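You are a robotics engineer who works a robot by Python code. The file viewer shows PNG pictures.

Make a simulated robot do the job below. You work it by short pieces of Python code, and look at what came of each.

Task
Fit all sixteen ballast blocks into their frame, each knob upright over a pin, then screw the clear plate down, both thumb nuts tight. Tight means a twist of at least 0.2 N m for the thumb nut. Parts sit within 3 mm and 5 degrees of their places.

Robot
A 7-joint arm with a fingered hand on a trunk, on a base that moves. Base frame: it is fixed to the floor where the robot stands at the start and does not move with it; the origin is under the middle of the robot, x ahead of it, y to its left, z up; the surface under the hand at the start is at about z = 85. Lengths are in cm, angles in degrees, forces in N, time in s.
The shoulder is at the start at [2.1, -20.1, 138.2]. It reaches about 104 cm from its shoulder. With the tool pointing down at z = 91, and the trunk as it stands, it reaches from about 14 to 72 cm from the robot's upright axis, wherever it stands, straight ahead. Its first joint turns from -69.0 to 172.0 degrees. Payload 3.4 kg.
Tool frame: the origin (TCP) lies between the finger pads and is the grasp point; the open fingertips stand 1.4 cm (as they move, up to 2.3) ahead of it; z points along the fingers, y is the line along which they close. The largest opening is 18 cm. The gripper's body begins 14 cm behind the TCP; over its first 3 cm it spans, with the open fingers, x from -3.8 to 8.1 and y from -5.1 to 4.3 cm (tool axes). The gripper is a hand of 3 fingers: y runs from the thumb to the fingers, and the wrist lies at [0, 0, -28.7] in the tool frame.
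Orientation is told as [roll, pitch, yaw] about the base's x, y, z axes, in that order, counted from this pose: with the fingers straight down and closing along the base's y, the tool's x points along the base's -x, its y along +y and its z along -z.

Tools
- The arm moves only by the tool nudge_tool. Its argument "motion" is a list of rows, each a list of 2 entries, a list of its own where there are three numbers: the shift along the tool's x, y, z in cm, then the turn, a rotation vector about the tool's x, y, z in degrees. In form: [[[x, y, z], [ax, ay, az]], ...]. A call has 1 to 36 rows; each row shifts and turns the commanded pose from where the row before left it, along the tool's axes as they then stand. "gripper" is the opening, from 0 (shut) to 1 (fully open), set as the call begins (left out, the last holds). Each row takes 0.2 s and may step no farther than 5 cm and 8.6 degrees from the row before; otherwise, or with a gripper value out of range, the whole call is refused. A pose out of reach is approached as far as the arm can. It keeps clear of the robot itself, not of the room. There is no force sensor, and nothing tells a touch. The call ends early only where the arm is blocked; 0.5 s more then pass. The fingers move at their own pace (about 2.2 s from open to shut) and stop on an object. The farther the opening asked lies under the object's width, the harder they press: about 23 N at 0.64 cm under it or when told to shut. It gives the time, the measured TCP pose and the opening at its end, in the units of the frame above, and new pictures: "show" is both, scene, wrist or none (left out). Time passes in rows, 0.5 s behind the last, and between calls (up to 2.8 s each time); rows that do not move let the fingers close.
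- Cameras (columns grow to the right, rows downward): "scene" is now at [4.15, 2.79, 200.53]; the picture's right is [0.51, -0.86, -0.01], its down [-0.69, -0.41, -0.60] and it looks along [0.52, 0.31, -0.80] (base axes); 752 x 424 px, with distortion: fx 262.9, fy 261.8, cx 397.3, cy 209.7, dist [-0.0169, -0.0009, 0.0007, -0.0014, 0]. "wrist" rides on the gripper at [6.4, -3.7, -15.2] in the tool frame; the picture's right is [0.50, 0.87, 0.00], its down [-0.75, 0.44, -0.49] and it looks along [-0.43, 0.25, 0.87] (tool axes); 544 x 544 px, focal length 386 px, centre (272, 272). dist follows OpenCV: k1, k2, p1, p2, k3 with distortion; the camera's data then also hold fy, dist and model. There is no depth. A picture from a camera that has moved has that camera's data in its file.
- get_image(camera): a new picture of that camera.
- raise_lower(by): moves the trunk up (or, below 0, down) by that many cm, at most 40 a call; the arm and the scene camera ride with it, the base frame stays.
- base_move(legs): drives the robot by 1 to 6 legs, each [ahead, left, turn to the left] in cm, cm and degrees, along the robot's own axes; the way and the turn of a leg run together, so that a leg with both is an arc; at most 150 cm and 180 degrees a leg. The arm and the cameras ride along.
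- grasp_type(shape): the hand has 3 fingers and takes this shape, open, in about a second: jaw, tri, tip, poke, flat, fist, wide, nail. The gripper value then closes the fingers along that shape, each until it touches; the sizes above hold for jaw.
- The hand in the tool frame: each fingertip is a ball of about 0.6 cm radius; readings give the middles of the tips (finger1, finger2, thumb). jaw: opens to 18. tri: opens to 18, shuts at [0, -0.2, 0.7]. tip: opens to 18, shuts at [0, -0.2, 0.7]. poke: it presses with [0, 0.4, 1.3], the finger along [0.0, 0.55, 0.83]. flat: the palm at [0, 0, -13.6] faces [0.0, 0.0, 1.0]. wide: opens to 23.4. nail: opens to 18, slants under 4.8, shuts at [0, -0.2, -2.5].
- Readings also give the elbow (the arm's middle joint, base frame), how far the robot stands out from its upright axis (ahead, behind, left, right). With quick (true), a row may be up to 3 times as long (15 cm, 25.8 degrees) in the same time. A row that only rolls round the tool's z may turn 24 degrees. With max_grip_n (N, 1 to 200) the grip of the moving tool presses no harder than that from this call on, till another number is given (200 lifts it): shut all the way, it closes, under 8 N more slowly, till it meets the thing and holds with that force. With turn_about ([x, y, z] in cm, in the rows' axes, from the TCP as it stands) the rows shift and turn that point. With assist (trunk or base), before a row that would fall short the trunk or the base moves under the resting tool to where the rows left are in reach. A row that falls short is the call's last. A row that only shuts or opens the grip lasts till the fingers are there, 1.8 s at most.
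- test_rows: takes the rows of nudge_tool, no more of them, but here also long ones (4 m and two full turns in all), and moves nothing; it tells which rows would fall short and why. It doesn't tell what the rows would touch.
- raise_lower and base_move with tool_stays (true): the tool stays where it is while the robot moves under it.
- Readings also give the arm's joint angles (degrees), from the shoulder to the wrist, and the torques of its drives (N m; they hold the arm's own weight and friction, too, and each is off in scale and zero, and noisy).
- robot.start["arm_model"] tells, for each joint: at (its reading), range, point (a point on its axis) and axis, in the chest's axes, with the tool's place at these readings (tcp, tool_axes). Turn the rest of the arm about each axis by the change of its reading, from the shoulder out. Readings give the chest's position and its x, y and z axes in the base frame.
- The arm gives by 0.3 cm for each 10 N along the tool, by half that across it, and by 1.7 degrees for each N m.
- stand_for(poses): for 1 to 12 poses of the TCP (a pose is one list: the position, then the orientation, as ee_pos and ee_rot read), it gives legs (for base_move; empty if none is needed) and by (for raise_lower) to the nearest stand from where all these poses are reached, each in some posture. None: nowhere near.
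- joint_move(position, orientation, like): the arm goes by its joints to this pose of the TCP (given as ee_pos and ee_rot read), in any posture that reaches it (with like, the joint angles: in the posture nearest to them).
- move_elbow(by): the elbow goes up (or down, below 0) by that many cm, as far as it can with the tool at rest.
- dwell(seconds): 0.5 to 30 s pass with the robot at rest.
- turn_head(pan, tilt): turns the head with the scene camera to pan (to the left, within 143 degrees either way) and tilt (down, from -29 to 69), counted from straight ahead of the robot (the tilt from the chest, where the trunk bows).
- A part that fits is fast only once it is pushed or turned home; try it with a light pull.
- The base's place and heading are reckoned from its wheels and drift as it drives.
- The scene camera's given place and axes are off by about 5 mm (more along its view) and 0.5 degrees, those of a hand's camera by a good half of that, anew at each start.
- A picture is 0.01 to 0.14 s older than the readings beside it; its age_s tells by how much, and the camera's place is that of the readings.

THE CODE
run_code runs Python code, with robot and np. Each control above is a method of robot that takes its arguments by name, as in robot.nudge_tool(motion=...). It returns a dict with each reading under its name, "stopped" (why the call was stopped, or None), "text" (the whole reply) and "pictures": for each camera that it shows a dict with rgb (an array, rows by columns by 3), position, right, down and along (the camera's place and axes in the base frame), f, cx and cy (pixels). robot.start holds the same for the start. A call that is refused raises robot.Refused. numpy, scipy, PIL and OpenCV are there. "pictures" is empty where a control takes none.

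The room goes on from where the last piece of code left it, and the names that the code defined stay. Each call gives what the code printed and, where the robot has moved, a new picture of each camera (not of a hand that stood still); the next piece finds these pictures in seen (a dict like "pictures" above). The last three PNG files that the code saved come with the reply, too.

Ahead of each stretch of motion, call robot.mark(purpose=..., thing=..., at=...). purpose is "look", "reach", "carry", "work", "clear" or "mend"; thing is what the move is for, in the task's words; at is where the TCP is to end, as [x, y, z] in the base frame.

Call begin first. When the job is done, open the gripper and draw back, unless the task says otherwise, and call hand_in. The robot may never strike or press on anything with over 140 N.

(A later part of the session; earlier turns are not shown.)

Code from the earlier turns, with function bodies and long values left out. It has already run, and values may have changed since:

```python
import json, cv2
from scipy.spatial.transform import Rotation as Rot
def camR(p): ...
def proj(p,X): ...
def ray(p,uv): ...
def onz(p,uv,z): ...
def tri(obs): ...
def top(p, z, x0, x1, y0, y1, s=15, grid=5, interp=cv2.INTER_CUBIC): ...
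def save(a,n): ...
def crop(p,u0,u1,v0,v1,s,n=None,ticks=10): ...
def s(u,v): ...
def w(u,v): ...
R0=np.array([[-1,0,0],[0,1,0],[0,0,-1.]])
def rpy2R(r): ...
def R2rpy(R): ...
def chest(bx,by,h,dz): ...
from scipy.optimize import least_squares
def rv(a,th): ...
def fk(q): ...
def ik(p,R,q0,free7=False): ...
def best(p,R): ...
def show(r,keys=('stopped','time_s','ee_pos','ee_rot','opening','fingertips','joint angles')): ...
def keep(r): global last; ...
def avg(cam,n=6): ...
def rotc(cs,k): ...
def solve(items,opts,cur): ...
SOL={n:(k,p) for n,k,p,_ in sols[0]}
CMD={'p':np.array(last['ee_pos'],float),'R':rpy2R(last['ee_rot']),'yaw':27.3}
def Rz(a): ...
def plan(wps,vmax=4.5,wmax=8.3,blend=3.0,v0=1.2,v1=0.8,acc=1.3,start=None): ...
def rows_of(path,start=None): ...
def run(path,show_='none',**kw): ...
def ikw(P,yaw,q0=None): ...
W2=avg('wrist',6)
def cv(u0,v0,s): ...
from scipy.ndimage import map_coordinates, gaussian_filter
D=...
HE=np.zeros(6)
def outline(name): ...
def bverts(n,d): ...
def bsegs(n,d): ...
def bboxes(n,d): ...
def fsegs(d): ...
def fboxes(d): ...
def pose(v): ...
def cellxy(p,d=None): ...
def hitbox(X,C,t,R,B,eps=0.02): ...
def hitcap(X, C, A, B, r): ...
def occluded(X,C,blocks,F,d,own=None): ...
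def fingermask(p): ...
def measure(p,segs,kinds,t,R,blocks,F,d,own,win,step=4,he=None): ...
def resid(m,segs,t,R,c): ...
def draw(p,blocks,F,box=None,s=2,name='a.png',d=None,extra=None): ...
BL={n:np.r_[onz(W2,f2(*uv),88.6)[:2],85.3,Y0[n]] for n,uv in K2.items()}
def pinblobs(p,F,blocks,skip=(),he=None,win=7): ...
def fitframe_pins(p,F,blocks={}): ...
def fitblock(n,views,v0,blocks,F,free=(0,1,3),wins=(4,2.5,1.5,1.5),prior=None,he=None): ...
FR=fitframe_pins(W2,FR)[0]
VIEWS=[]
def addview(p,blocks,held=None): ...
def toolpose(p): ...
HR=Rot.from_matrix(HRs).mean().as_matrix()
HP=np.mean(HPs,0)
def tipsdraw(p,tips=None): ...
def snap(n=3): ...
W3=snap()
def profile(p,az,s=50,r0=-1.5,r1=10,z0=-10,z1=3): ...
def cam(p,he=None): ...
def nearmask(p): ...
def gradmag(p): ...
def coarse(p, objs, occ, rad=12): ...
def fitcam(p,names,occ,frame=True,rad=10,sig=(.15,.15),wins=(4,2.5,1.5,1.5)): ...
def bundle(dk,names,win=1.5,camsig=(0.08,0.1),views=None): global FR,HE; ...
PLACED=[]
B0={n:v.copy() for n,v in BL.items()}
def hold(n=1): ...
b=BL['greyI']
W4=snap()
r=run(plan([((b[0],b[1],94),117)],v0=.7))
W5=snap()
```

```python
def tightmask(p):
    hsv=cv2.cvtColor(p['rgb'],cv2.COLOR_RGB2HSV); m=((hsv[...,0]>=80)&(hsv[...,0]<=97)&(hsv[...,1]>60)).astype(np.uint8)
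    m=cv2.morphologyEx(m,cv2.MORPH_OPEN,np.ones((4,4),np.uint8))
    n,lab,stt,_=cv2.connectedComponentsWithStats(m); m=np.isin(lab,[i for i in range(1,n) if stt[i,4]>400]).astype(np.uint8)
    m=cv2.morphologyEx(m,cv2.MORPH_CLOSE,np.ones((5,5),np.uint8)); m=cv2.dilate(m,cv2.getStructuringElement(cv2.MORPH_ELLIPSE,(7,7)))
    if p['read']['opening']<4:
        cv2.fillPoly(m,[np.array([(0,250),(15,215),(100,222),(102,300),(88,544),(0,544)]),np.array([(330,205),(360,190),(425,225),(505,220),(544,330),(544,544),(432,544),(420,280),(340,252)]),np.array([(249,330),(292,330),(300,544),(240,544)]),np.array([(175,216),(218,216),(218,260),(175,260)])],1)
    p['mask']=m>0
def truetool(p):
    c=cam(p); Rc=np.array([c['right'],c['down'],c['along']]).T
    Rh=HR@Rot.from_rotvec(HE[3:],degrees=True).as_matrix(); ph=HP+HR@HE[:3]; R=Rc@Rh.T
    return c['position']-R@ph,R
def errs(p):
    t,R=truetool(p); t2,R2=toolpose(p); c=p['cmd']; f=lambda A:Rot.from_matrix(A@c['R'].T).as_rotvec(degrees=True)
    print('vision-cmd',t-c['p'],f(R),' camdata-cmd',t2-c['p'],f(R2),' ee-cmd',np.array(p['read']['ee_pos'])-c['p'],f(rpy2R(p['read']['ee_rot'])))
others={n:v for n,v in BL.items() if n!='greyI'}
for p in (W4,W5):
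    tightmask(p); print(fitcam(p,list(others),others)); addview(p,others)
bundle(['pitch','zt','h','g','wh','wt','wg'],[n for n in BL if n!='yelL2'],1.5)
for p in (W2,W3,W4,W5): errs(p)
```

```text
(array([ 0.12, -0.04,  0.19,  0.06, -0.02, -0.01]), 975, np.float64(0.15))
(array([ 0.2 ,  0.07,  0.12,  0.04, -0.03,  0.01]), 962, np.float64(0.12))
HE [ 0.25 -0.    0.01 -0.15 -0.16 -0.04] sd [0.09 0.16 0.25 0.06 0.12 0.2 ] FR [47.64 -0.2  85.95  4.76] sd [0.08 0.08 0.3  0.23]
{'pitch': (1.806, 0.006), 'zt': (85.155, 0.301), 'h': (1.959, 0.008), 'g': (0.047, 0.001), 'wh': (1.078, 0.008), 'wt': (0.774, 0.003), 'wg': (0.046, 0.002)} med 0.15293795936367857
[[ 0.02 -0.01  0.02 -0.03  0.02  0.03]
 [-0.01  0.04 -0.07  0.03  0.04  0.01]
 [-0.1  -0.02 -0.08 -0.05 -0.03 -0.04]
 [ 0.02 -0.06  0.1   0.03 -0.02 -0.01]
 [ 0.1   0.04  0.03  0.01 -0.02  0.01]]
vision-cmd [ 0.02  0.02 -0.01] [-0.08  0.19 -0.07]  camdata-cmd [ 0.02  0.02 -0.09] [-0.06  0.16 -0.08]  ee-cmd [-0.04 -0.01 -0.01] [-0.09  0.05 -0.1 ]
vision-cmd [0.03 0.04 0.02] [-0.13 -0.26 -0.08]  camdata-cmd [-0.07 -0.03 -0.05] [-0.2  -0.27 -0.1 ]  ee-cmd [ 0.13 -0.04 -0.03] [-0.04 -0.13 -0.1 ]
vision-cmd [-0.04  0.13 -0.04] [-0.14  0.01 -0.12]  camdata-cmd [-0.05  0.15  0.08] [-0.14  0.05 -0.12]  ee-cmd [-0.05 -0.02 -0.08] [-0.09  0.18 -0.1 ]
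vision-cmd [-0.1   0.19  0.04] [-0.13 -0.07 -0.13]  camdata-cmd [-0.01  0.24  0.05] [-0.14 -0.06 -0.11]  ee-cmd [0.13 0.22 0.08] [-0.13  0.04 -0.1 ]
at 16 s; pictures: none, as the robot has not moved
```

```python
def knobpts(p,v,win=3):
    c=cam(p); t,R=pose(v); th=np.linspace(0,2*np.pi,32,endpoint=False)
    L=np.c_[D['kr']*np.cos(th),D['kr']*np.sin(th),0*th+D['h']+D['kh']]; uv=proj(c,L@R.T+t); ctr=uv.mean(0)
    T=np.roll(uv,-1,0)-np.roll(uv,1,0); N=np.c_[T[:,1],-T[:,0]]; N/=np.linalg.norm(N,axis=1)[:,None]; N*=np.sign(((uv-ctr)*N).sum(1))[:,None]
    if 'fl' not in p: p['fl']=gaussian_filter(p['rgb'].astype(float),(0.6,0.6,0))
    o=np.arange(-win-.5,win+.51,.125); G=uv[:,None]+N[:,None]*o[None,:,None]
    pr=map_coordinates(p['fl'].min(-1),[G[...,1],G[...,0]],order=1,mode='nearest'); gr=pr[:,:-8]-pr[:,8:]
    j=gr.argmax(1); ok=(j>0)&(j<gr.shape[1]-1)&(gr.max(1)>8)
    return th[ok],(uv+N*o[4:-4][j][:,None])[ok],N[ok]
def knobres(k,v,c,d=None):
    d=d or D; th,uv,N=k; t,R=pose(v)
    return ((proj(c,np.c_[d['kr']*np.cos(th),d['kr']*np.sin(th),0*th+d['h']+d['kh']]@R.T+t)-uv)*N).sum(1)
for it in range(2):
    KS=[(knobpts(p,B0[n]),B0[n],cam(p)) for p,ns in [(W3,['greyI','orV','orP','greyL']),(W4,['orV']),(W5,['orV','orP','redS','greyL']),(W2,['orV','orP','greyL','greenL1','redL','greyI','orO'])] for n in ns]
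    r=least_squares(lambda x:np.concatenate([knobres(k,v,c,dict(D,kr=x[0],kh=x[1])) for k,v,c in KS]),[D['kr'],D['kh']],loss='cauchy',f_scale=.4); D['kr'],D['kh']=r.x; print(r.x,np.median(np.abs(r.fun))*1.48)
def fitheld(p,n,v0,occ,sig=(.15,.15,.1,3,2,2),wins=(4,2.5,1.5,1.5),vstart=None):
    v0=np.r_[v0,0,0][:6]; v=np.array(v0 if vstart is None else vstart,float); S=bsegs(n,D); K=np.zeros(len(S)); c=cam(p)
    for win in wins:
        t,R=pose(v); bl=dict(occ); bl[n]=v
        m=measure(p,S,K,t,R,{n:v},FR,D,n,win,1.5); k=knobpts(p,v,max(win,2))
        def f(x):
            t,R=pose(x); return np.concatenate(([resid(m,S,t,R,c)] if m and len(m['idx']) else [])+[knobres(k,x,c)*.7,(x-v0)/np.array(sig)*.4])
        r=least_squares(f,v,loss='cauchy',f_scale=max(.4,win/5)); v=r.x
    sd=np.sqrt(np.diag(np.linalg.inv(r.jac.T@r.jac)))*.4
    return v,sd,(len(m['idx']) if m else 0),round(np.median(np.abs(r.fun))*1.48,2)
def inhand(p,v):
    t,R=truetool(p); tb,Rb=pose(v); return R.T@(tb-t),R.T@Rb
def fromhand(p,G):
    t,R=truetool(p); return vec(t+R@G[0],R@G[1])
def vec(t,R):
    z=R[:,2]; ax=np.cross([0,0,1],z); s_=np.linalg.norm(ax); rvv=ax/s_*np.arcsin(s_) if s_>1e-9 else np.zeros(3)
    Ry=Rot.from_rotvec(rvv).as_matrix().T@R
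    return np.r_[t,np.degrees(np.arctan2(Ry[1,0],Ry[0,0])),np.degrees(rvv[:2])]
v4=fitheld(W4,'greyI',BL['greyI'],others); print(BL['greyI'],v4); G=inhand(W4,v4[0]); print(G[0])
v5=fitheld(W5,'greyI',fromhand(W5,G),others); print(fromhand(W5,G),v5); G=inhand(W5,v5[0]); print(G[0])
draw(W4,{'greyI':v4[0]},FR,(200,340,180,320),6,'a.png'); draw(W5,{'greyI':v5[0]},FR,(200,340,180,320),6,'b.png')
```

```text
[0.55 1.35] 0.6697186880236623
[0.55 1.35] 0.6875326352073915
[41.56 11.24 85.16 41.41] (array([41.31, 11.04, 85.22, 39.28, -2.9 ,  3.09]), array([0.04, 0.03, 0.08, 0.34, 0.33, 0.33]), 72, np.float64(0.37))
[0.18 0.29 3.24]
[41.25 11.1  90.81 39.27 -2.88  3.01] (array([41.33, 11.1 , 90.83, 39.54, -3.94,  2.16]), array([0.02, 0.02, 0.05, 0.27, 0.27, 0.27]), 85, np.float64(0.25))
[0.21 0.21 3.22]
at 16 s; pictures: a.png, b.png
```

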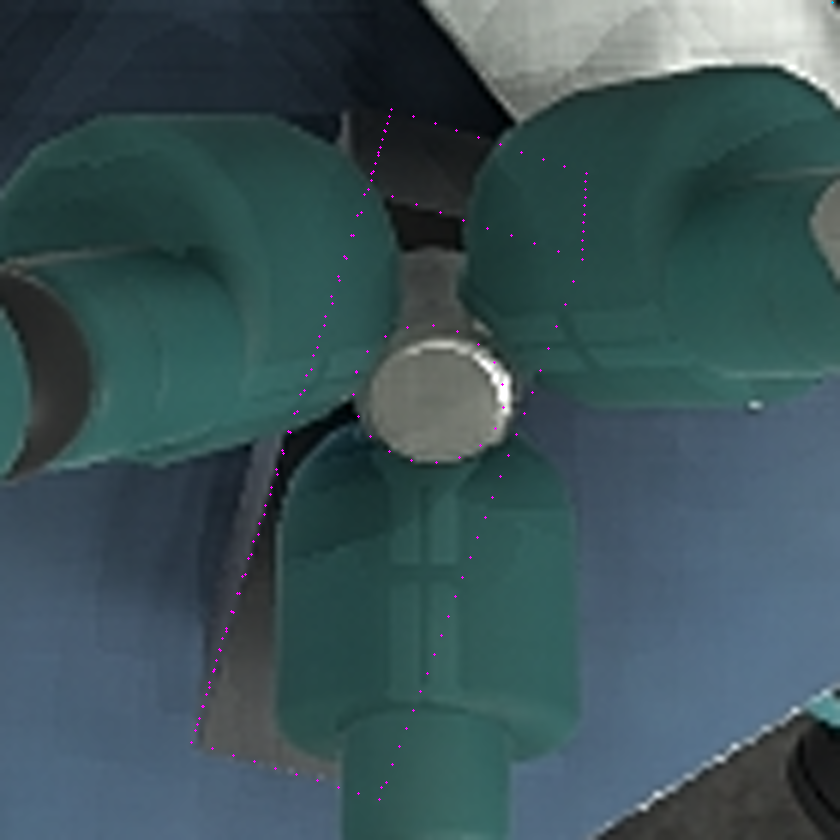

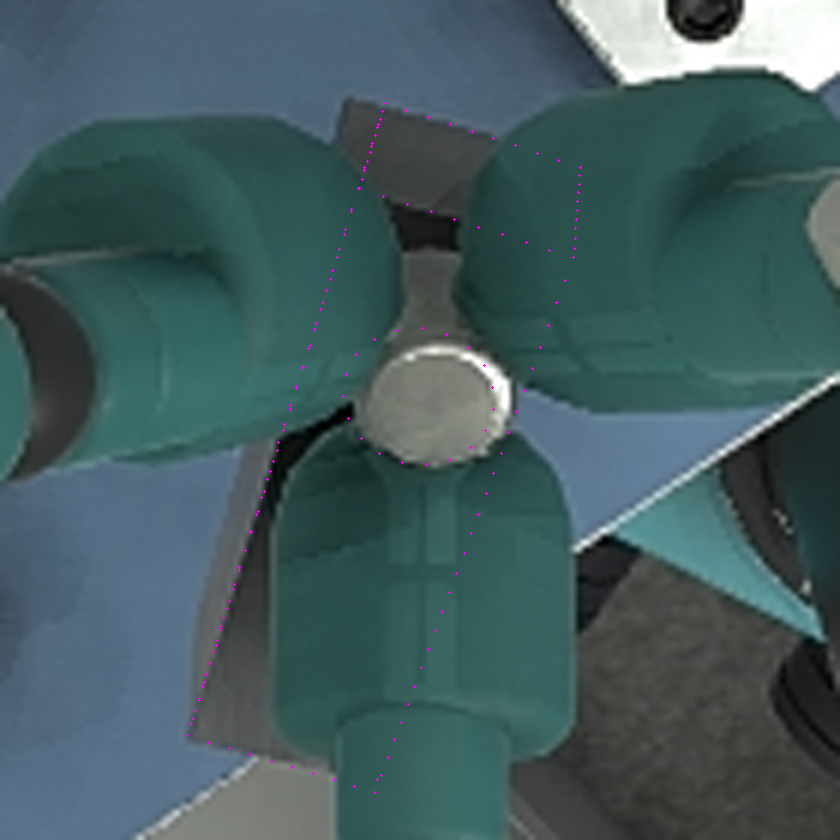

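```python
from scipy.optimize import differential_evolution, minimize
W5=snap(12); tightmask(W5); print(fitcam(W5,list(others),others))
def enh(p,box,s,gam=.7):
    o=crop(p,*box,s,None,10); return (255*(o/255.)**gam).astype(np.uint8)
save(np.hstack([enh(W4,(225,300,190,315),9),enh(W5,(225,300,190,315),9)]),'a.png')
t,R=toolpose(W5); b=B0['greyI']
# the pose as it lay on the table, drawn into the picture taken just after closing
draw(W4,{'greyI':b},FR,(200,340,180,320),6,'b.png')
```

```text
(array([ 0.1 ,  0.05,  0.04,  0.03, -0.02,  0.  ]), 944, np.float64(0.11))
at 16 s; pictures: a.png, b.png
```

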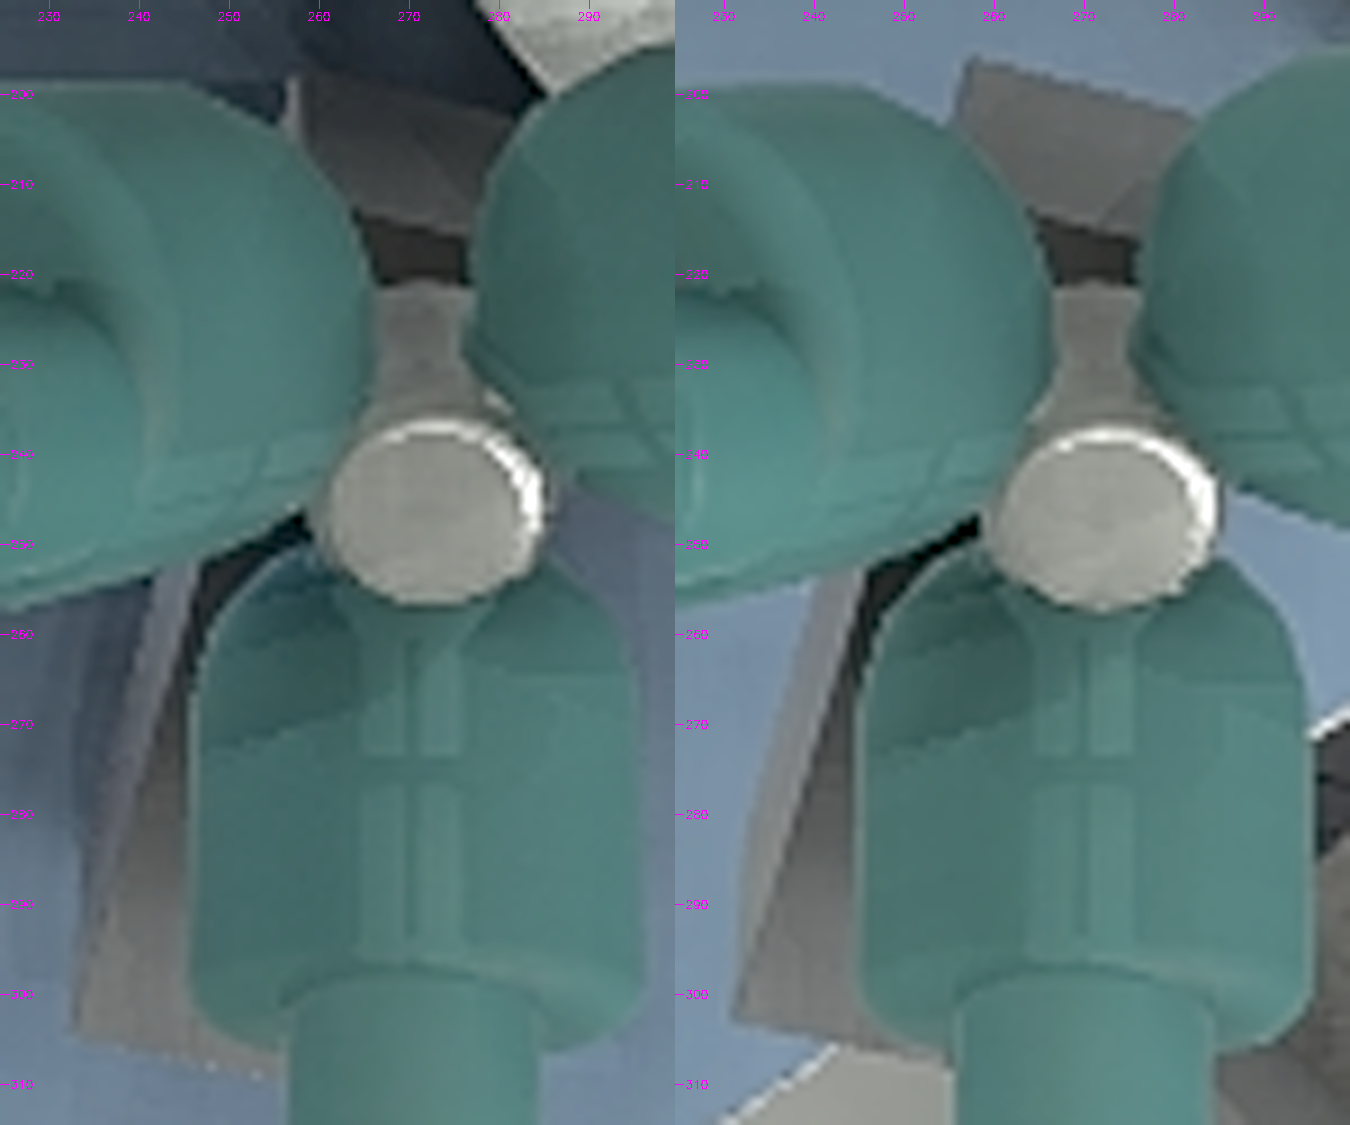

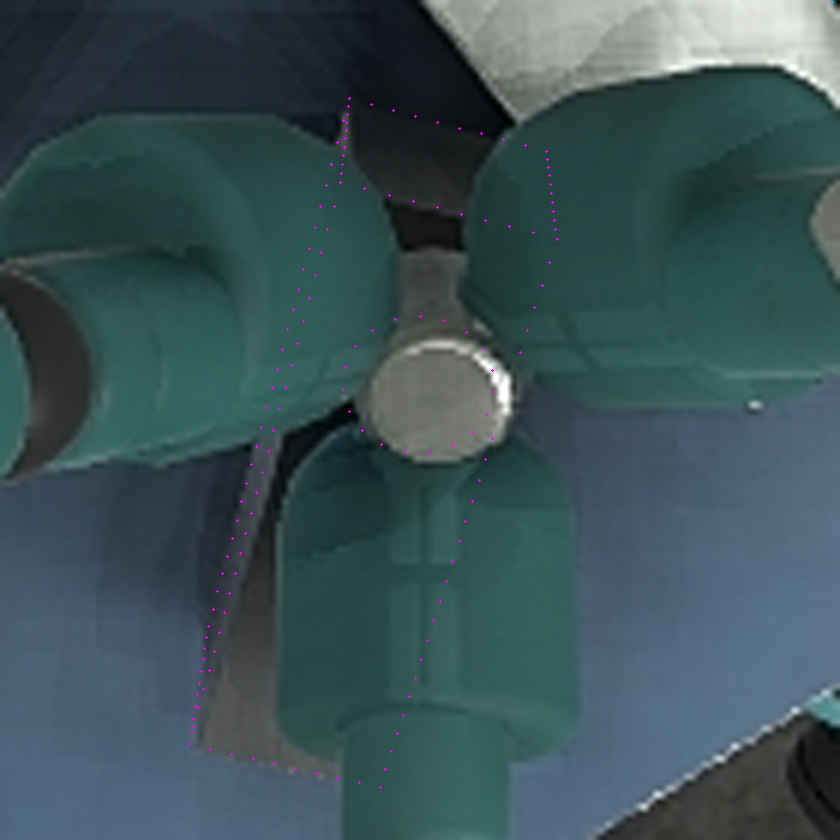

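```python
def gradfine(p):
    if 'gf' not in p:
        f=gaussian_filter(np.sqrt(p['rgb'].astype(float)+8)*20,(.7,.7,0)); p['gf']=(np.gradient(f,axis=1),np.gradient(f,axis=0))
    return p['gf']
def edgeval(p,uv,N):
    gx,gy=gradfine(p); u=np.clip(uv[:,0],0,542); v=np.clip(uv[:,1],0,542); u0=u.astype(int); v0=v.astype(int); a=(u-u0)[:,None]; b=(v-v0)[:,None]
    def bi(g): return g[v0,u0]*(1-a)*(1-b)+g[v0,u0+1]*a*(1-b)+g[v0+1,u0]*(1-a)*b+g[v0+1,u0+1]*a*b
    return np.linalg.norm(bi(gx)*N[:,:1]+bi(gy)*N[:,1:],axis=1)
TH=np.linspace(0,2*np.pi,48,endpoint=False); CIRC=np.c_[np.cos(TH),np.sin(TH),0*TH]
def circscore(p,c,ctr,R,r):
    uv=proj(c,ctr+r*CIRC@R.T); T=np.roll(uv,-1,0)-np.roll(uv,1,0); N=np.c_[T[:,1],-T[:,0]]/np.linalg.norm(T,axis=1)[:,None]
    return np.sqrt(edgeval(p,uv,N)).mean()
def knobfind(p,v,r=None,rad=.3):
    # rim centre of the knob in its own plane, by the rim's edge score
    c=cam(p); t,R=pose(v); ctr=t+R@[0,0,D['h']+D['kh']]; r=r or D['kr']; g=np.arange(-rad,rad+.01,.04)
    sc=[(circscore(p,c,ctr+[a,b,0],R,r),a,b) for a in g for b in g]; _,a,b=max(sc)
    o=minimize(lambda x:-circscore(p,c,ctr+[x[0],x[1],0],R,r),[a,b],method='Nelder-Mead',options=dict(xatol=.002,fatol=1e-4,initial_simplex=[[a,b],[a+.02,b],[a,b+.02]]))
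    return ctr+[*o.x,0],-o.fun,o.x
for r_ in (.5,.55,.58,.6):
    print(r_,[(n,knobfind(p,B0[n],r_)[2].round(2).tolist(),round(knobfind(p,B0[n],r_)[1],1)) for p,ns in [(W3,['greyI','orV','orP']),(W4,['orV','greyI']),(W5,['orV','orP','redS'])] for n in ns])
crop(W3,150,200,160,205,14,'a.png',10)
```

```text
0.5 [('greyI', [0.09, 0.06], np.float64(4.5)), ('orV', [-0.02, 0.01], np.float64(7.2)), ('orP', [0.0, 0.02], np.float64(6.1)), ('orV', [-0.01, 0.01], np.float64(6.1)), ('greyI', [-0.19, -0.07], np.float64(6.9)), ('orV', [0.0, 0.02], np.float64(7.2)), ('orP', [-0.0, 0.02], np.float64(6.0)), ('redS', [-0.01, 0.0], np.float64(5.8))]
0.55 [('greyI', [0.01, 0.0], np.float64(5.0)), ('orV', [0.04, -0.04], np.float64(7.1)), ('orP', [0.04, -0.01], np.float64(6.9)), ('orV', [0.04, -0.01], np.float64(6.2)), ('greyI', [-0.18, -0.05], np.float64(6.2)), ('orV', [0.04, -0.02], np.float64(7.2)), ('orP', [0.02, -0.03], np.float64(6.7)), ('redS', [0.0, 0.01], np.float64(6.9))]
0.58 [('greyI', [0.02, 0.0], np.float64(5.7)), ('orV', [0.04, -0.04], np.float64(6.7)), ('orP', [-0.02, -0.03], np.float64(6.9)), ('orV', [0.05, -0.01], np.float64(6.1)), ('greyI', [-0.13, -0.05], np.float64(5.3)), ('orV', [0.04, -0.02], np.float64(6.7)), ('orP', [-0.02, -0.04], np.float64(6.9)), ('redS', [0.0, -0.02], np.float64(7.1))]
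0.6 [('greyI', [0.02, -0.0], np.float64(5.6)), ('orV', [0.02, -0.05], np.float64(6.2)), ('orP', [-0.01, -0.03], np.float64(6.9)), ('orV', [0.05, -0.02], np.float64(5.6)), ('greyI', [-0.09, -0.09], np.float64(4.9)), ('orV', [0.0, -0.04], np.float64(6.3)), ('orP', [-0.02, -0.03], np.float64(6.6)), ('redS', [0.0, -0.02], np.float64(7.0))]
at 16 s; pictures: a.png
```

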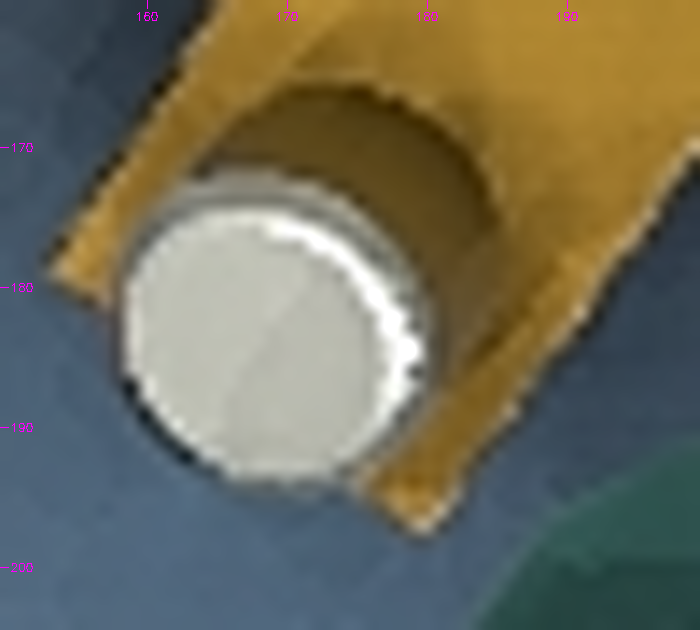

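```python
D['kr']=.5; D['kh']=1.35
def fitheld(p,n,v0,sig=(.12,2.5,2.5,2.5),rng_=(4,5),verbose=True):
    v0=np.r_[v0,0,0][:6]; c=cam(p); C=c['position']; S=bsegs(n,D); K=np.zeros(len(S)); top_=np.array([0,0,D['h']+D['kh']])
    kc,ks,_=knobfind(p,v0); kuv=proj(c,kc); dr=(kc-C)/abs((kc-C)[2]); fm=fingermask(p)
    def mk(x):   # x: dz, yaw, tx, ty
        R=pose(np.r_[0,0,0,v0[3:]+x[1:]])[1]; return np.r_[kc-dr*x[0]-R@top_,v0[3:]+x[1:]]
    L=[];TT=[];typ=[]
    for i,(a,b) in enumerate(S):
        k=int(np.linalg.norm(b-a)/.09); L+=list(a+(b-a)*((np.arange(k)+.5)/k)[:,None]); TT+=[(b-a)/np.linalg.norm(b-a)*.05]*k; typ+=[i]*k
    L=np.array(L);TT=np.array(TT);typ=np.array(typ); BX=bboxes(n,D)
    t,R=pose(mk(np.zeros(4))); ui=np.clip(proj(c,L@R.T+t).round().astype(int),0,543); near=cv2.erode(fm.astype(np.uint8),np.ones((13,13),np.uint8))>0
    ok=~near[ui[:,1],ui[:,0]]; L,TT,typ=L[ok],TT[ok],typ[ok]
    def score(x):
        t,R=pose(mk(x)); X=L@R.T+t; uv=proj(c,X); T=proj(c,X+TT@R.T)-uv; ln=np.linalg.norm(T,axis=1); N=np.c_[T[:,1],-T[:,0]]/ln[:,None]
        ui=np.clip(uv.round().astype(int),0,543); ok=~fm[ui[:,1],ui[:,0]]&(np.linalg.norm(uv-kuv,axis=1)>16)&~hitbox(X,C,t,R,BX,.005)
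        e=(np.sqrt(np.minimum(edgeval(p,uv[ok],N[ok]),25))-1.3)*ln[ok]; U=uv[ok]; ty=typ[ok]
        dd=np.linalg.norm(U[:,None]-U[None],axis=-1)+1e3*(ty[:,None]==ty[None]); w_=np.clip(.5+(dd.min(1)-1.2)/3,.5,1) if len(U) else 0
        return (e*w_).sum()-2*((x/np.array(sig))**2).sum()
    ga=np.arange(-rng_[0],rng_[0]+.1,1.); gt=np.arange(-rng_[1],rng_[1]+.1,1.25)
    sc=sorted([(score(np.array([0,a,b,d_])),a,b,d_) for a in ga for b in gt for d_ in gt],reverse=True)
    res=[]
    for s_ in sc[:5]:
        x=np.r_[0,s_[1:]]; o=minimize(lambda x:-score(x),x,method='Nelder-Mead',options=dict(xatol=.02,fatol=.05,initial_simplex=np.r_[[x],x+np.diag([.06,.6,.6,.6])])); res.append((o.fun,o.x))
    res.sort(key=lambda a:a[0]); v=mk(res[0][1]); z0=kc[2]
    for win in (1.5,1.25):
        t,R=pose(v); m=measure(p,S,K,t,R,{n:v},FR,D,n,win,1.5)
        def f(x):
            t,R=pose(x); k=t+R@top_
            return np.concatenate(([resid(m,S,t,R,c)] if m and len(m['idx']) else [])+[(proj(c,k)-kuv)*1.5,np.r_[k[2]-z0,x[3:]-v0[3:]]/np.array(sig)*.5])
        r=least_squares(f,v,loss='soft_l1',f_scale=.4); v=r.x
    sd=np.sqrt(np.diag(np.linalg.inv(r.jac.T@r.jac)))*.5
    if verbose: print('held',v,'sd',sd,'n',len(m['idx']) if m else 0,'med',round(np.median(np.abs(r.fun))*1.48,2),'knob',round(ks,1),'search',mk(res[0][1]),[round(-a[0]) for a in res])
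    return v
def draw(p,blocks,F,box=None,s=2,name='a.png',d=None,extra=None,only=None):
    d=d or D; c=cam(p); u0,u1,v0,v1=box or (0,544,0,544); o=crop(p,u0,u1,v0,v1,s,None,0).copy(); o=(255*(o/255.)**.75).astype(np.uint8); fm=fingermask(p)
    L=[(n,bsegs(n,d),v,(255,0,255) if n==only or only is None else (255,255,255)) for n,v in blocks.items()]+[('frame',fsegs(d)[0],F,(0,200,255))]
    for n,S,v,col in L:
        t,R=pose(v); X=np.concatenate([a+(b-a)*np.linspace(0,1,int(np.linalg.norm(b-a)/.15)+2)[:,None] for a,b in S])
        if n!='frame': X=np.r_[X,d['kr']*CIRC[::2]+[0,0,d['h']+d['kh']]]
        X=X@R.T+t; uv=proj(c,X); ui=np.clip(uv.round().astype(int),0,543); vis=~occluded(X,c['position'],blocks,F,d,n)&~fm[ui[:,1],ui[:,0]]
        if n!='frame': vis[-24:]=True
        for u,v_ in (uv[vis]-[u0,v0]+.5)*s:
            if 0<=u<o.shape[1] and 0<=v_<o.shape[0]: cv2.circle(o,(int(u),int(v_)),1,col,-1)
    if extra is not None:
        for u,v_ in (proj(c,extra)-[u0,v0]+.5)*s: cv2.circle(o,(int(u),int(v_)),1,(255,255,0),-1)
    if name: save(o,name)
    return o
import time; t0=time.time()
v4=fitheld(W4,'greyI',B0['greyI']); G=inhand(W4,v4); print(G[0],G[0]+G[1]@[0,0,2.75],time.time()-t0)
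v5=fitheld(W5,'greyI',fromhand(W5,G)); G=inhand(W5,v5); print(G[0],G[0]+G[1]@[0,0,2.75])
save(np.hstack([draw(p,{'greyI':v},FR,(220,310,185,320),7,None) for p,v in((W4,v4),(W5,v5))]),'a.png')
```

```text
held [41.55 11.2  85.24 40.5   0.88 -2.25] sd [0.03 0.03 0.08 0.24 0.37 0.34] n 72 med 0.18 knob 6.9 search [41.55 11.19 85.28 40.39  0.91 -2.25] [171, 168, 168, 167, 163]
[0.14 0.   3.22] [0.14 0.12 0.47] 3.355940818786621
held [41.58 11.3  90.81 40.3   1.02 -4.37] sd [0.02 0.02 0.04 0.2  0.3  0.29] n 90 med 0.11 knob 7.0 search [41.59 11.3  90.84 40.36  1.23 -4.81] [238, 238, 238, 232, 232]
[ 0.15 -0.1   3.23] [0.1  0.11 0.49]
at 16 s; pictures: a.png
```

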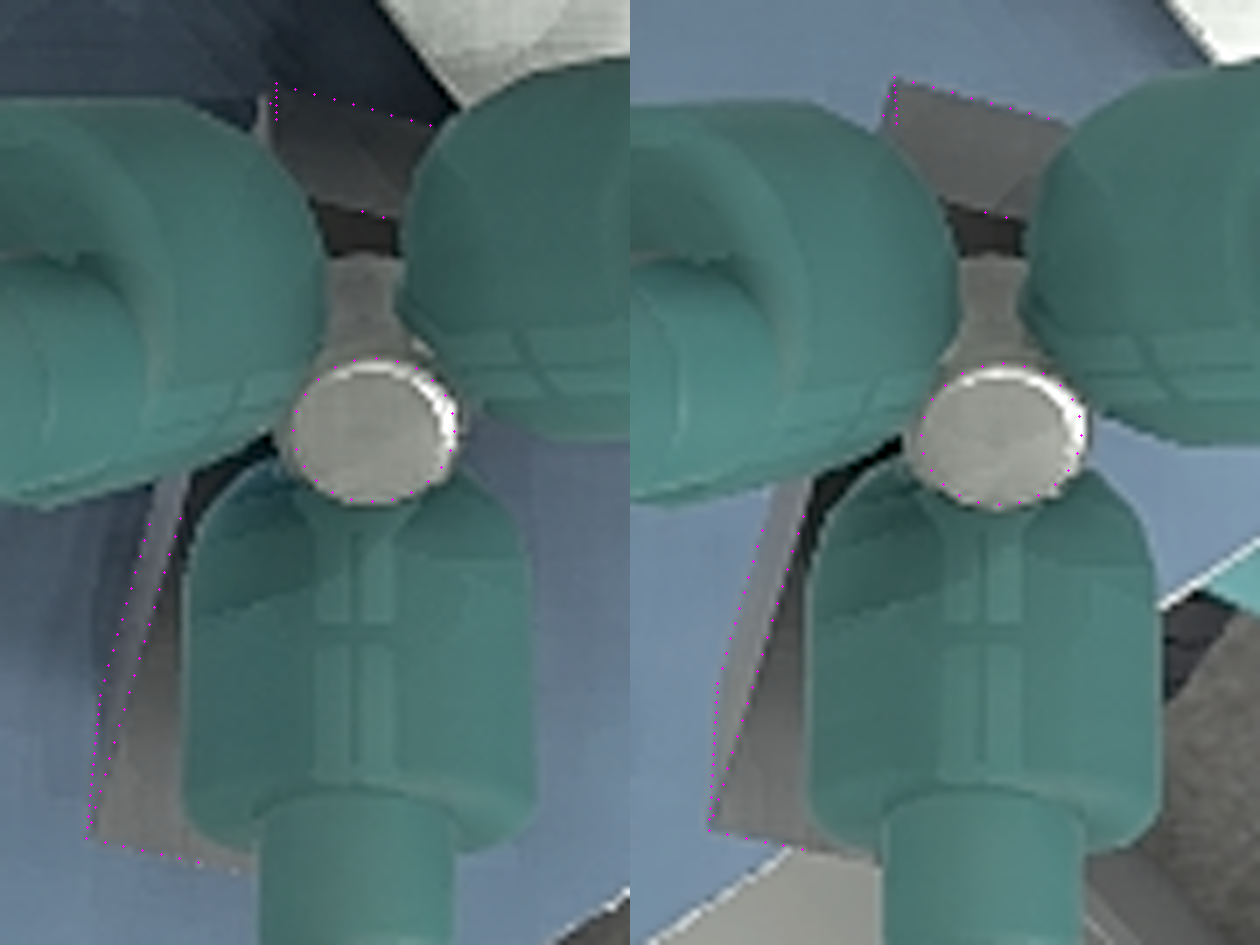

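```python
def target(n,dz=0):
    k,pn=SOL[n]; t,R=pose(FR); return np.r_[t+R@cellxy(pn)+[0,0,dz],FR[3]+90*k]
def wp(t,R,near):
    v=vec(t,R@R0.T); yaw=v[3]+360*np.round((near-v[3])/360); return (np.array(t),yaw,np.r_[v[4:],0])
def toolfor(v,G,near):
    tb,Rb=pose(v); R=Rb@G[1].T; return wp(tb-R@G[0],R,near)
def up(w_,z): return (np.r_[w_[0][:2],z],)+tuple(w_[1:])
n='greyI'; h=toolfor(target(n,1.5),G,261); print(h)
robot.mark(purpose='carry',thing='ballast block (grey straight)',at=(h[0]-[0,0,1.5]).tolist())
r=run(plan([((CMD['p'][0],CMD['p'][1]-.5,95.8),135),up(h,95.8),h],blend=2))
P=snap(6); tightmask(P); print(fitcam(P,list(others),others)); errs(P)
v=fitheld(P,n,fromhand(P,G)); print('pred',fromhand(P,G),'target',target(n)); G2=inhand(P,v); print(G2[0])
addview(P,others)
draw(P,{n:v},FR,(130,410,90,350),4.5)
```

```text
(array([47.86,  6.1 , 90.69]), np.float64(261.34540854768306), array([-1.55, -4.16,  0.  ]))
t 20.4 pos [47.79, 6.14, 90.71] rot [4.2, -0.9, -98.6] err [-0.07  0.04  0.02] [0.03 0.14 0.09] open 0.9 q [80.5, 58.0, -111.1, 125.2, -116.1, 72.2, -70.6]
(array([-0.13, -0.  ,  0.12, -0.1 ,  0.02, -0.1 ]), 940, np.float64(0.2))
vision-cmd [-0.04 -0.07  0.07] [0.   0.07 0.15]  camdata-cmd [0.04 0.06 0.16] [0.12 0.08 0.06]  ee-cmd [-0.07  0.04  0.02] [0.03 0.14 0.09]
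held [  47.98    6.12   87.52 -174.72    0.24    0.16] sd [0.01 0.02 0.04 0.15 0.32 0.23] n 89 med 0.1 knob 5.5 search [  47.95    6.13   87.58 -174.24    0.33   -0.02] [280, 280, 279, 278, 270]
pred [  47.97    6.11   87.52 -175.09    0.      0.07] target [ 48.02   6.17  85.95 184.76]
[ 0.16 -0.09  3.23]
at 20 s; pictures: scene, wrist, a.png
```

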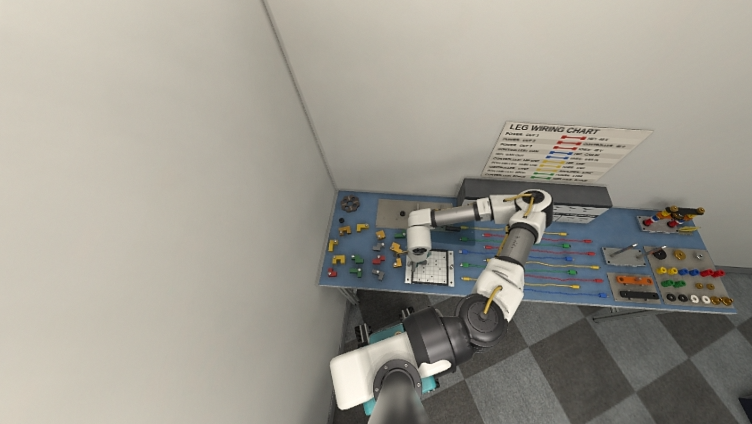

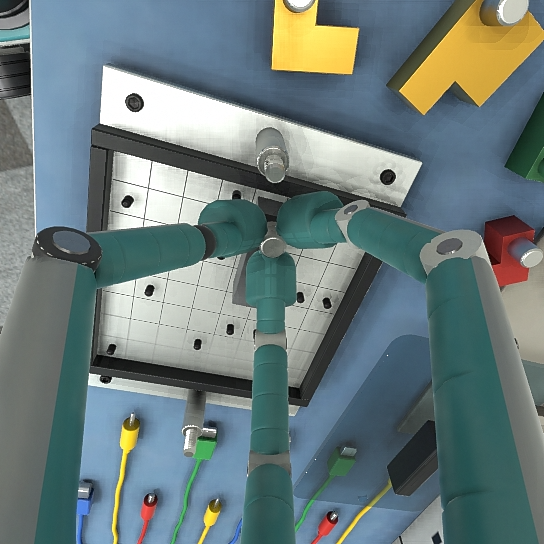

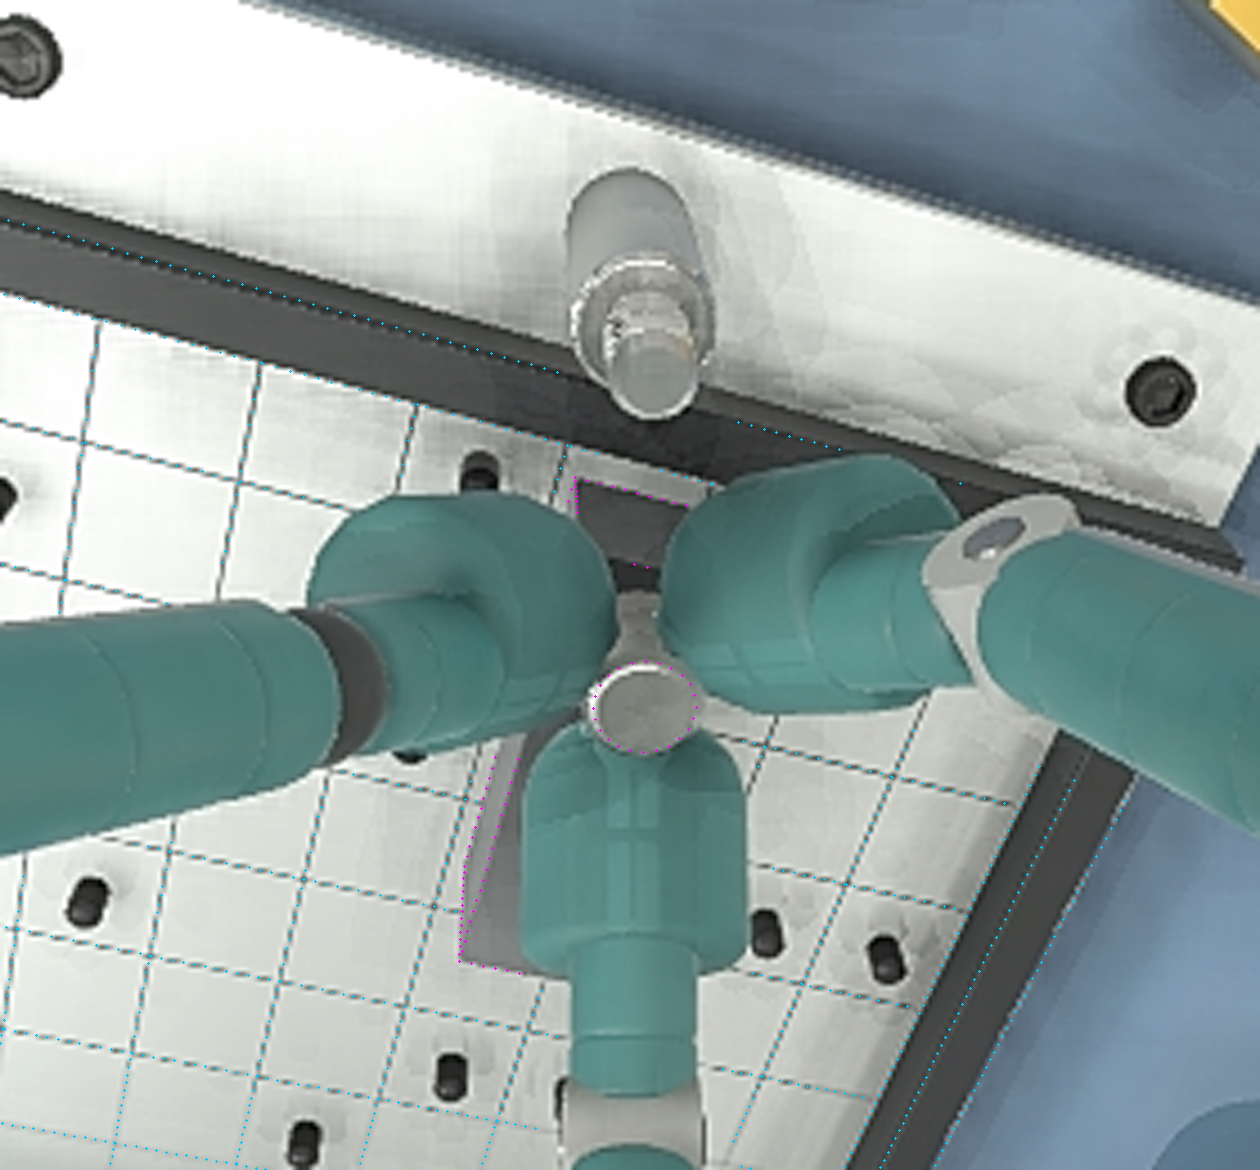

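```python
bundle(['pitch','zt','h','g','wh','wt','wg'],[n for n in BL if n!='yelL2'],1.5)
n='greyI'
v=fitheld(P,n,fromhand(P,G2)); G=inhand(P,v); print(target(n),G[0],G[0]+G[1]@[0,0,2.75])
def corr(v,vt,c=None):
    c=c or CMD; tb,Rb=pose(v); tt,Rt=pose(vt); dR=Rt@Rb.T
    return wp(tt+dR@(c['p']-tb),dR@c['R'],c['yaw'])
a=corr(v,target(n,1.2)); b=corr(v,target(n,0)); print(a,b)
r=run(plan([a,b],vmax=.5,wmax=3,v0=.4,v1=.25,acc=.2,blend=.1))
P2=snap(6); tightmask(P2); print(fitcam(P2,list(others),others)); errs(P2)
v=fitheld(P2,n,fromhand(P2,G)); print('pred',fromhand(P2,G),'target',target(n)); print(r['fingertips'])
draw(P2,{n:v},FR,(130,410,90,350),4.5)
```

```text
HE [ 0.19  0.01  0.01 -0.17 -0.15 -0.07] sd [0.04 0.15 0.25 0.05 0.09 0.15] FR [47.69 -0.16 85.97  4.77] sd [0.04 0.04 0.29 0.17]
{'pitch': (1.807, 0.004), 'zt': (85.18, 0.294), 'h': (1.962, 0.007), 'g': (0.048, 0.001), 'wh': (1.049, 0.006), 'wt': (0.778, 0.003), 'wg': (0.047, 0.002)} med 0.1502570217003936
[[ 0.03  0.02  0.   -0.05  0.02  0.05]
 [ 0.01  0.06 -0.07  0.02  0.    0.02]
 [-0.11 -0.02 -0.1  -0.02 -0.04 -0.03]
 [ 0.01 -0.06  0.07  0.07 -0.03 -0.01]
 [ 0.09  0.04  0.01  0.04 -0.03  0.02]
 [-0.03 -0.03  0.09 -0.07  0.05 -0.06]]
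held [  48.02    6.17   87.54 -174.67    0.24    0.16] sd [0.01 0.02 0.04 0.15 0.31 0.23] n 88 med 0.1 knob 5.5 search [  48.      6.16   87.6  -174.36   -0.01   -0.3 ] [280, 279, 278, 274, 272]
[ 48.06   6.22  85.97 184.77] [ 0.11 -0.13  3.23] [0.06 0.08 0.49]
(array([47.89,  6.17, 90.32]), np.float64(260.7959079879184), array([-1.83, -4.29,  0.  ])) (array([47.89,  6.17, 89.12]), np.float64(260.7959079879184), array([-1.83, -4.29,  0.  ]))
t 21.6 pos [47.87, 6.23, 89.13] rot [4.6, -0.8, -99.1] err [-0.02  0.06  0.01] [ 0.3  -0.12  0.15] open 0.95 q [81.2, 56.8, -113.6, 124.3, -117.4, 70.4, -68.8]
(array([ 0.04,  0.03, -0.09, -0.05,  0.01, -0.07]), 864, np.float64(0.16))
vision-cmd [0.09 0.08 0.12] [ 0.48 -0.26  0.19]  camdata-cmd [0.06 0.06 0.03] [ 0.54 -0.27  0.13]  ee-cmd [-0.02  0.06  0.01] [ 0.3  -0.12  0.15]
held [  48.07    5.98   86.04 -174.04   -4.64    0.19] sd [0.03 0.08 0.11 0.33 0.45 0.36] n 66 med 0.29 knob 5.3 search [  48.08    5.95   86.01 -174.03   -5.05   -0.1 ] [214, 212, 196, 194, 193]
pred [  48.13    6.31   86.02 -175.16    0.43   -0.29] target [ 48.06   6.22  85.97 184.77]
[[0.86, 0.47, 0.68], [-0.81, 0.48, 0.64], [0.0, -0.84, 0.64]]
at 22 s; pictures: scene, wrist, a.png
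```

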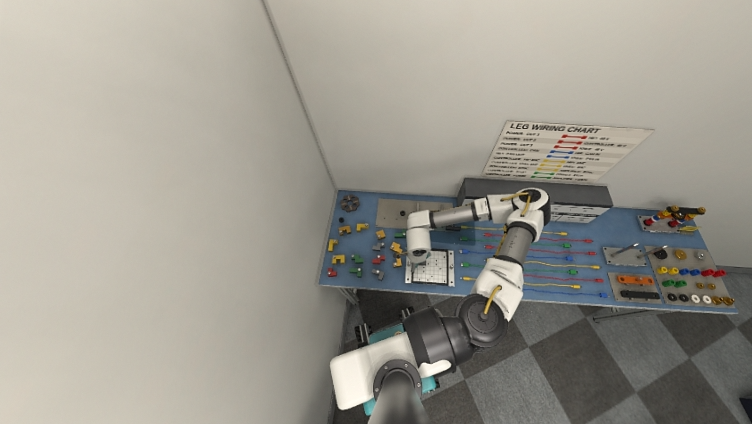

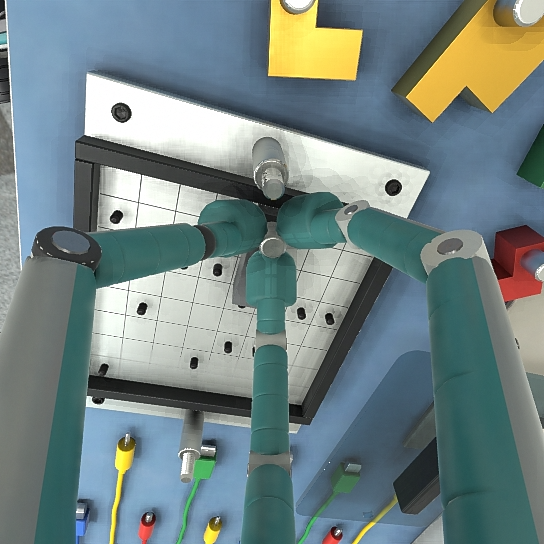

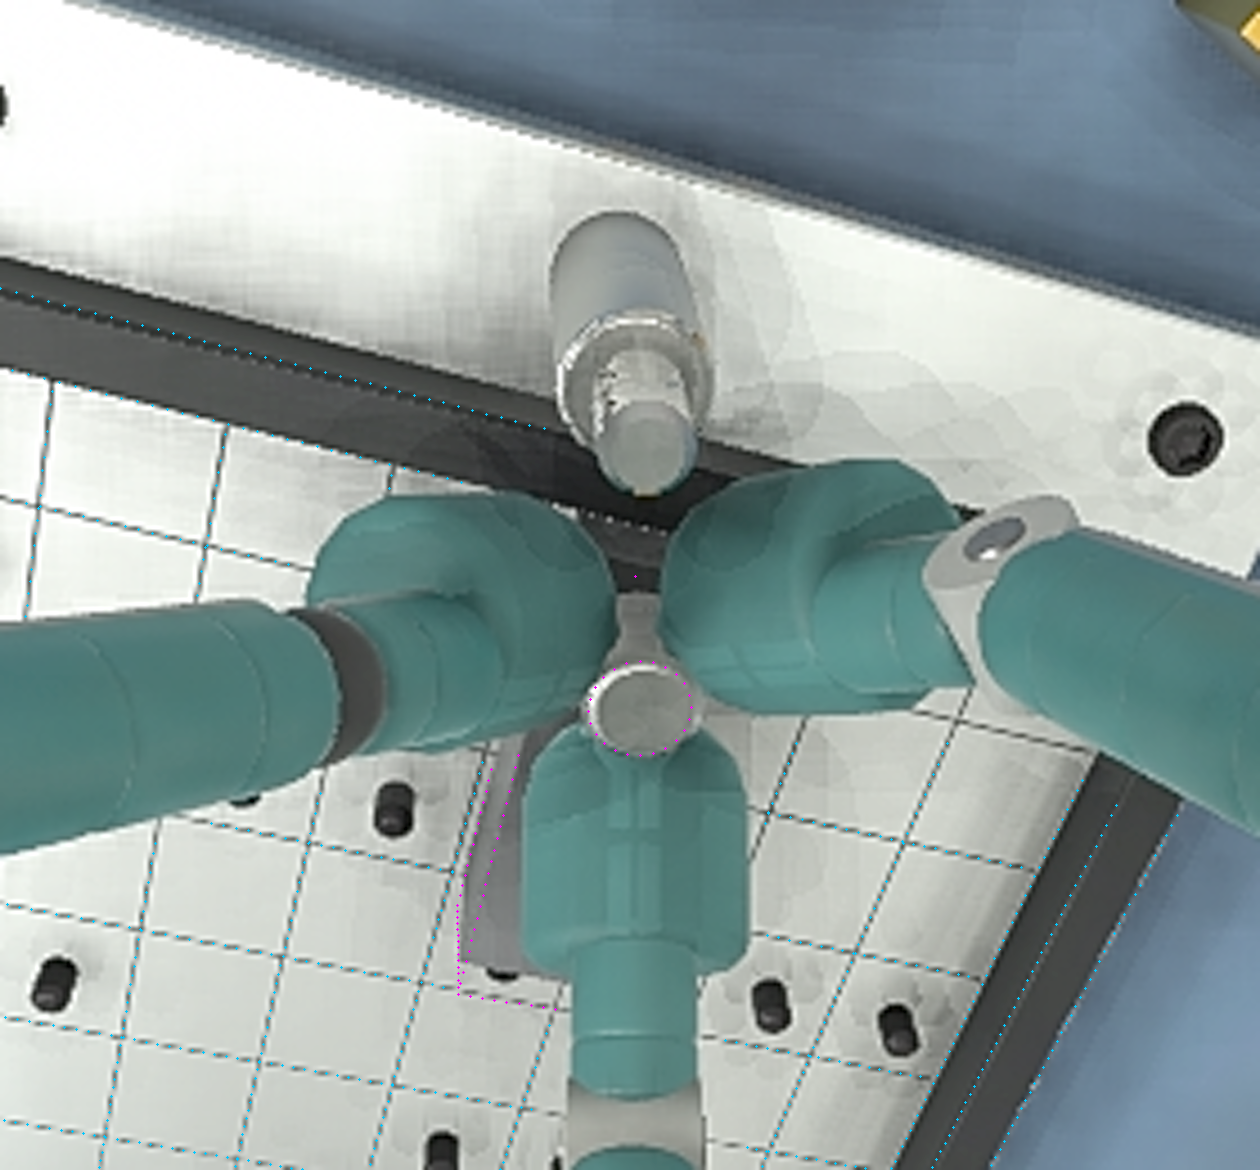

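```python
robot.mark(purpose='clear',thing='ballast block (grey straight)',at=CMD['p'].tolist())
r=run(hold(),gripper=0.125); print(r['fingertips'])
P3=snap(6); tightmask(P3); print(fitcam(P3,list(others),others)); errs(P3)
BL['greyI']=target('greyI'); PLACED.append('greyI')
v=fitblock('greyI',[P3],BL['greyI'],BL,FR,free=(0,1,3),wins=(2,1.5,1.5)); print(v,target('greyI'),knobfind(P3,BL['greyI']))
draw(P3,{'greyI':BL['greyI']},FR,(170,370,120,330),6)
crop(P,160,230,380,470,10,'b.png')
```

```text
t 23.0 pos [47.86, 6.25, 89.24] rot [4.6, -0.8, -99.1] err [-0.03  0.08  0.12] [ 0.3  -0.12  0.15] open 2.29 q [81.1, 56.7, -113.5, 124.4, -117.5, 70.5, -68.7]
[[1.47, 0.9, 0.62], [-1.53, 0.94, 0.71], [0.01, -1.7, 0.71]]
(array([0.06, 0.04, 0.02, 0.  , 0.12, 0.03]), 912, np.float64(0.16))
vision-cmd [0.02 0.1  0.11] [ 0.45 -0.24  0.21]  camdata-cmd [-0.08  0.11  0.09] [ 0.41 -0.14  0.17]  ee-cmd [-0.03  0.08  0.12] [ 0.3  -0.12  0.15]
(array([ 48.12,   6.29,  85.97, 184.95]), 59, np.float64(0.19299233844123811)) [ 48.06   6.22  85.97 184.77] (array([48.2 ,  6.22, 89.29]), np.float64(5.337273495490655), array([0.14, 0.  ]))
at 23 s; pictures: scene, wrist, a.png, b.png
```

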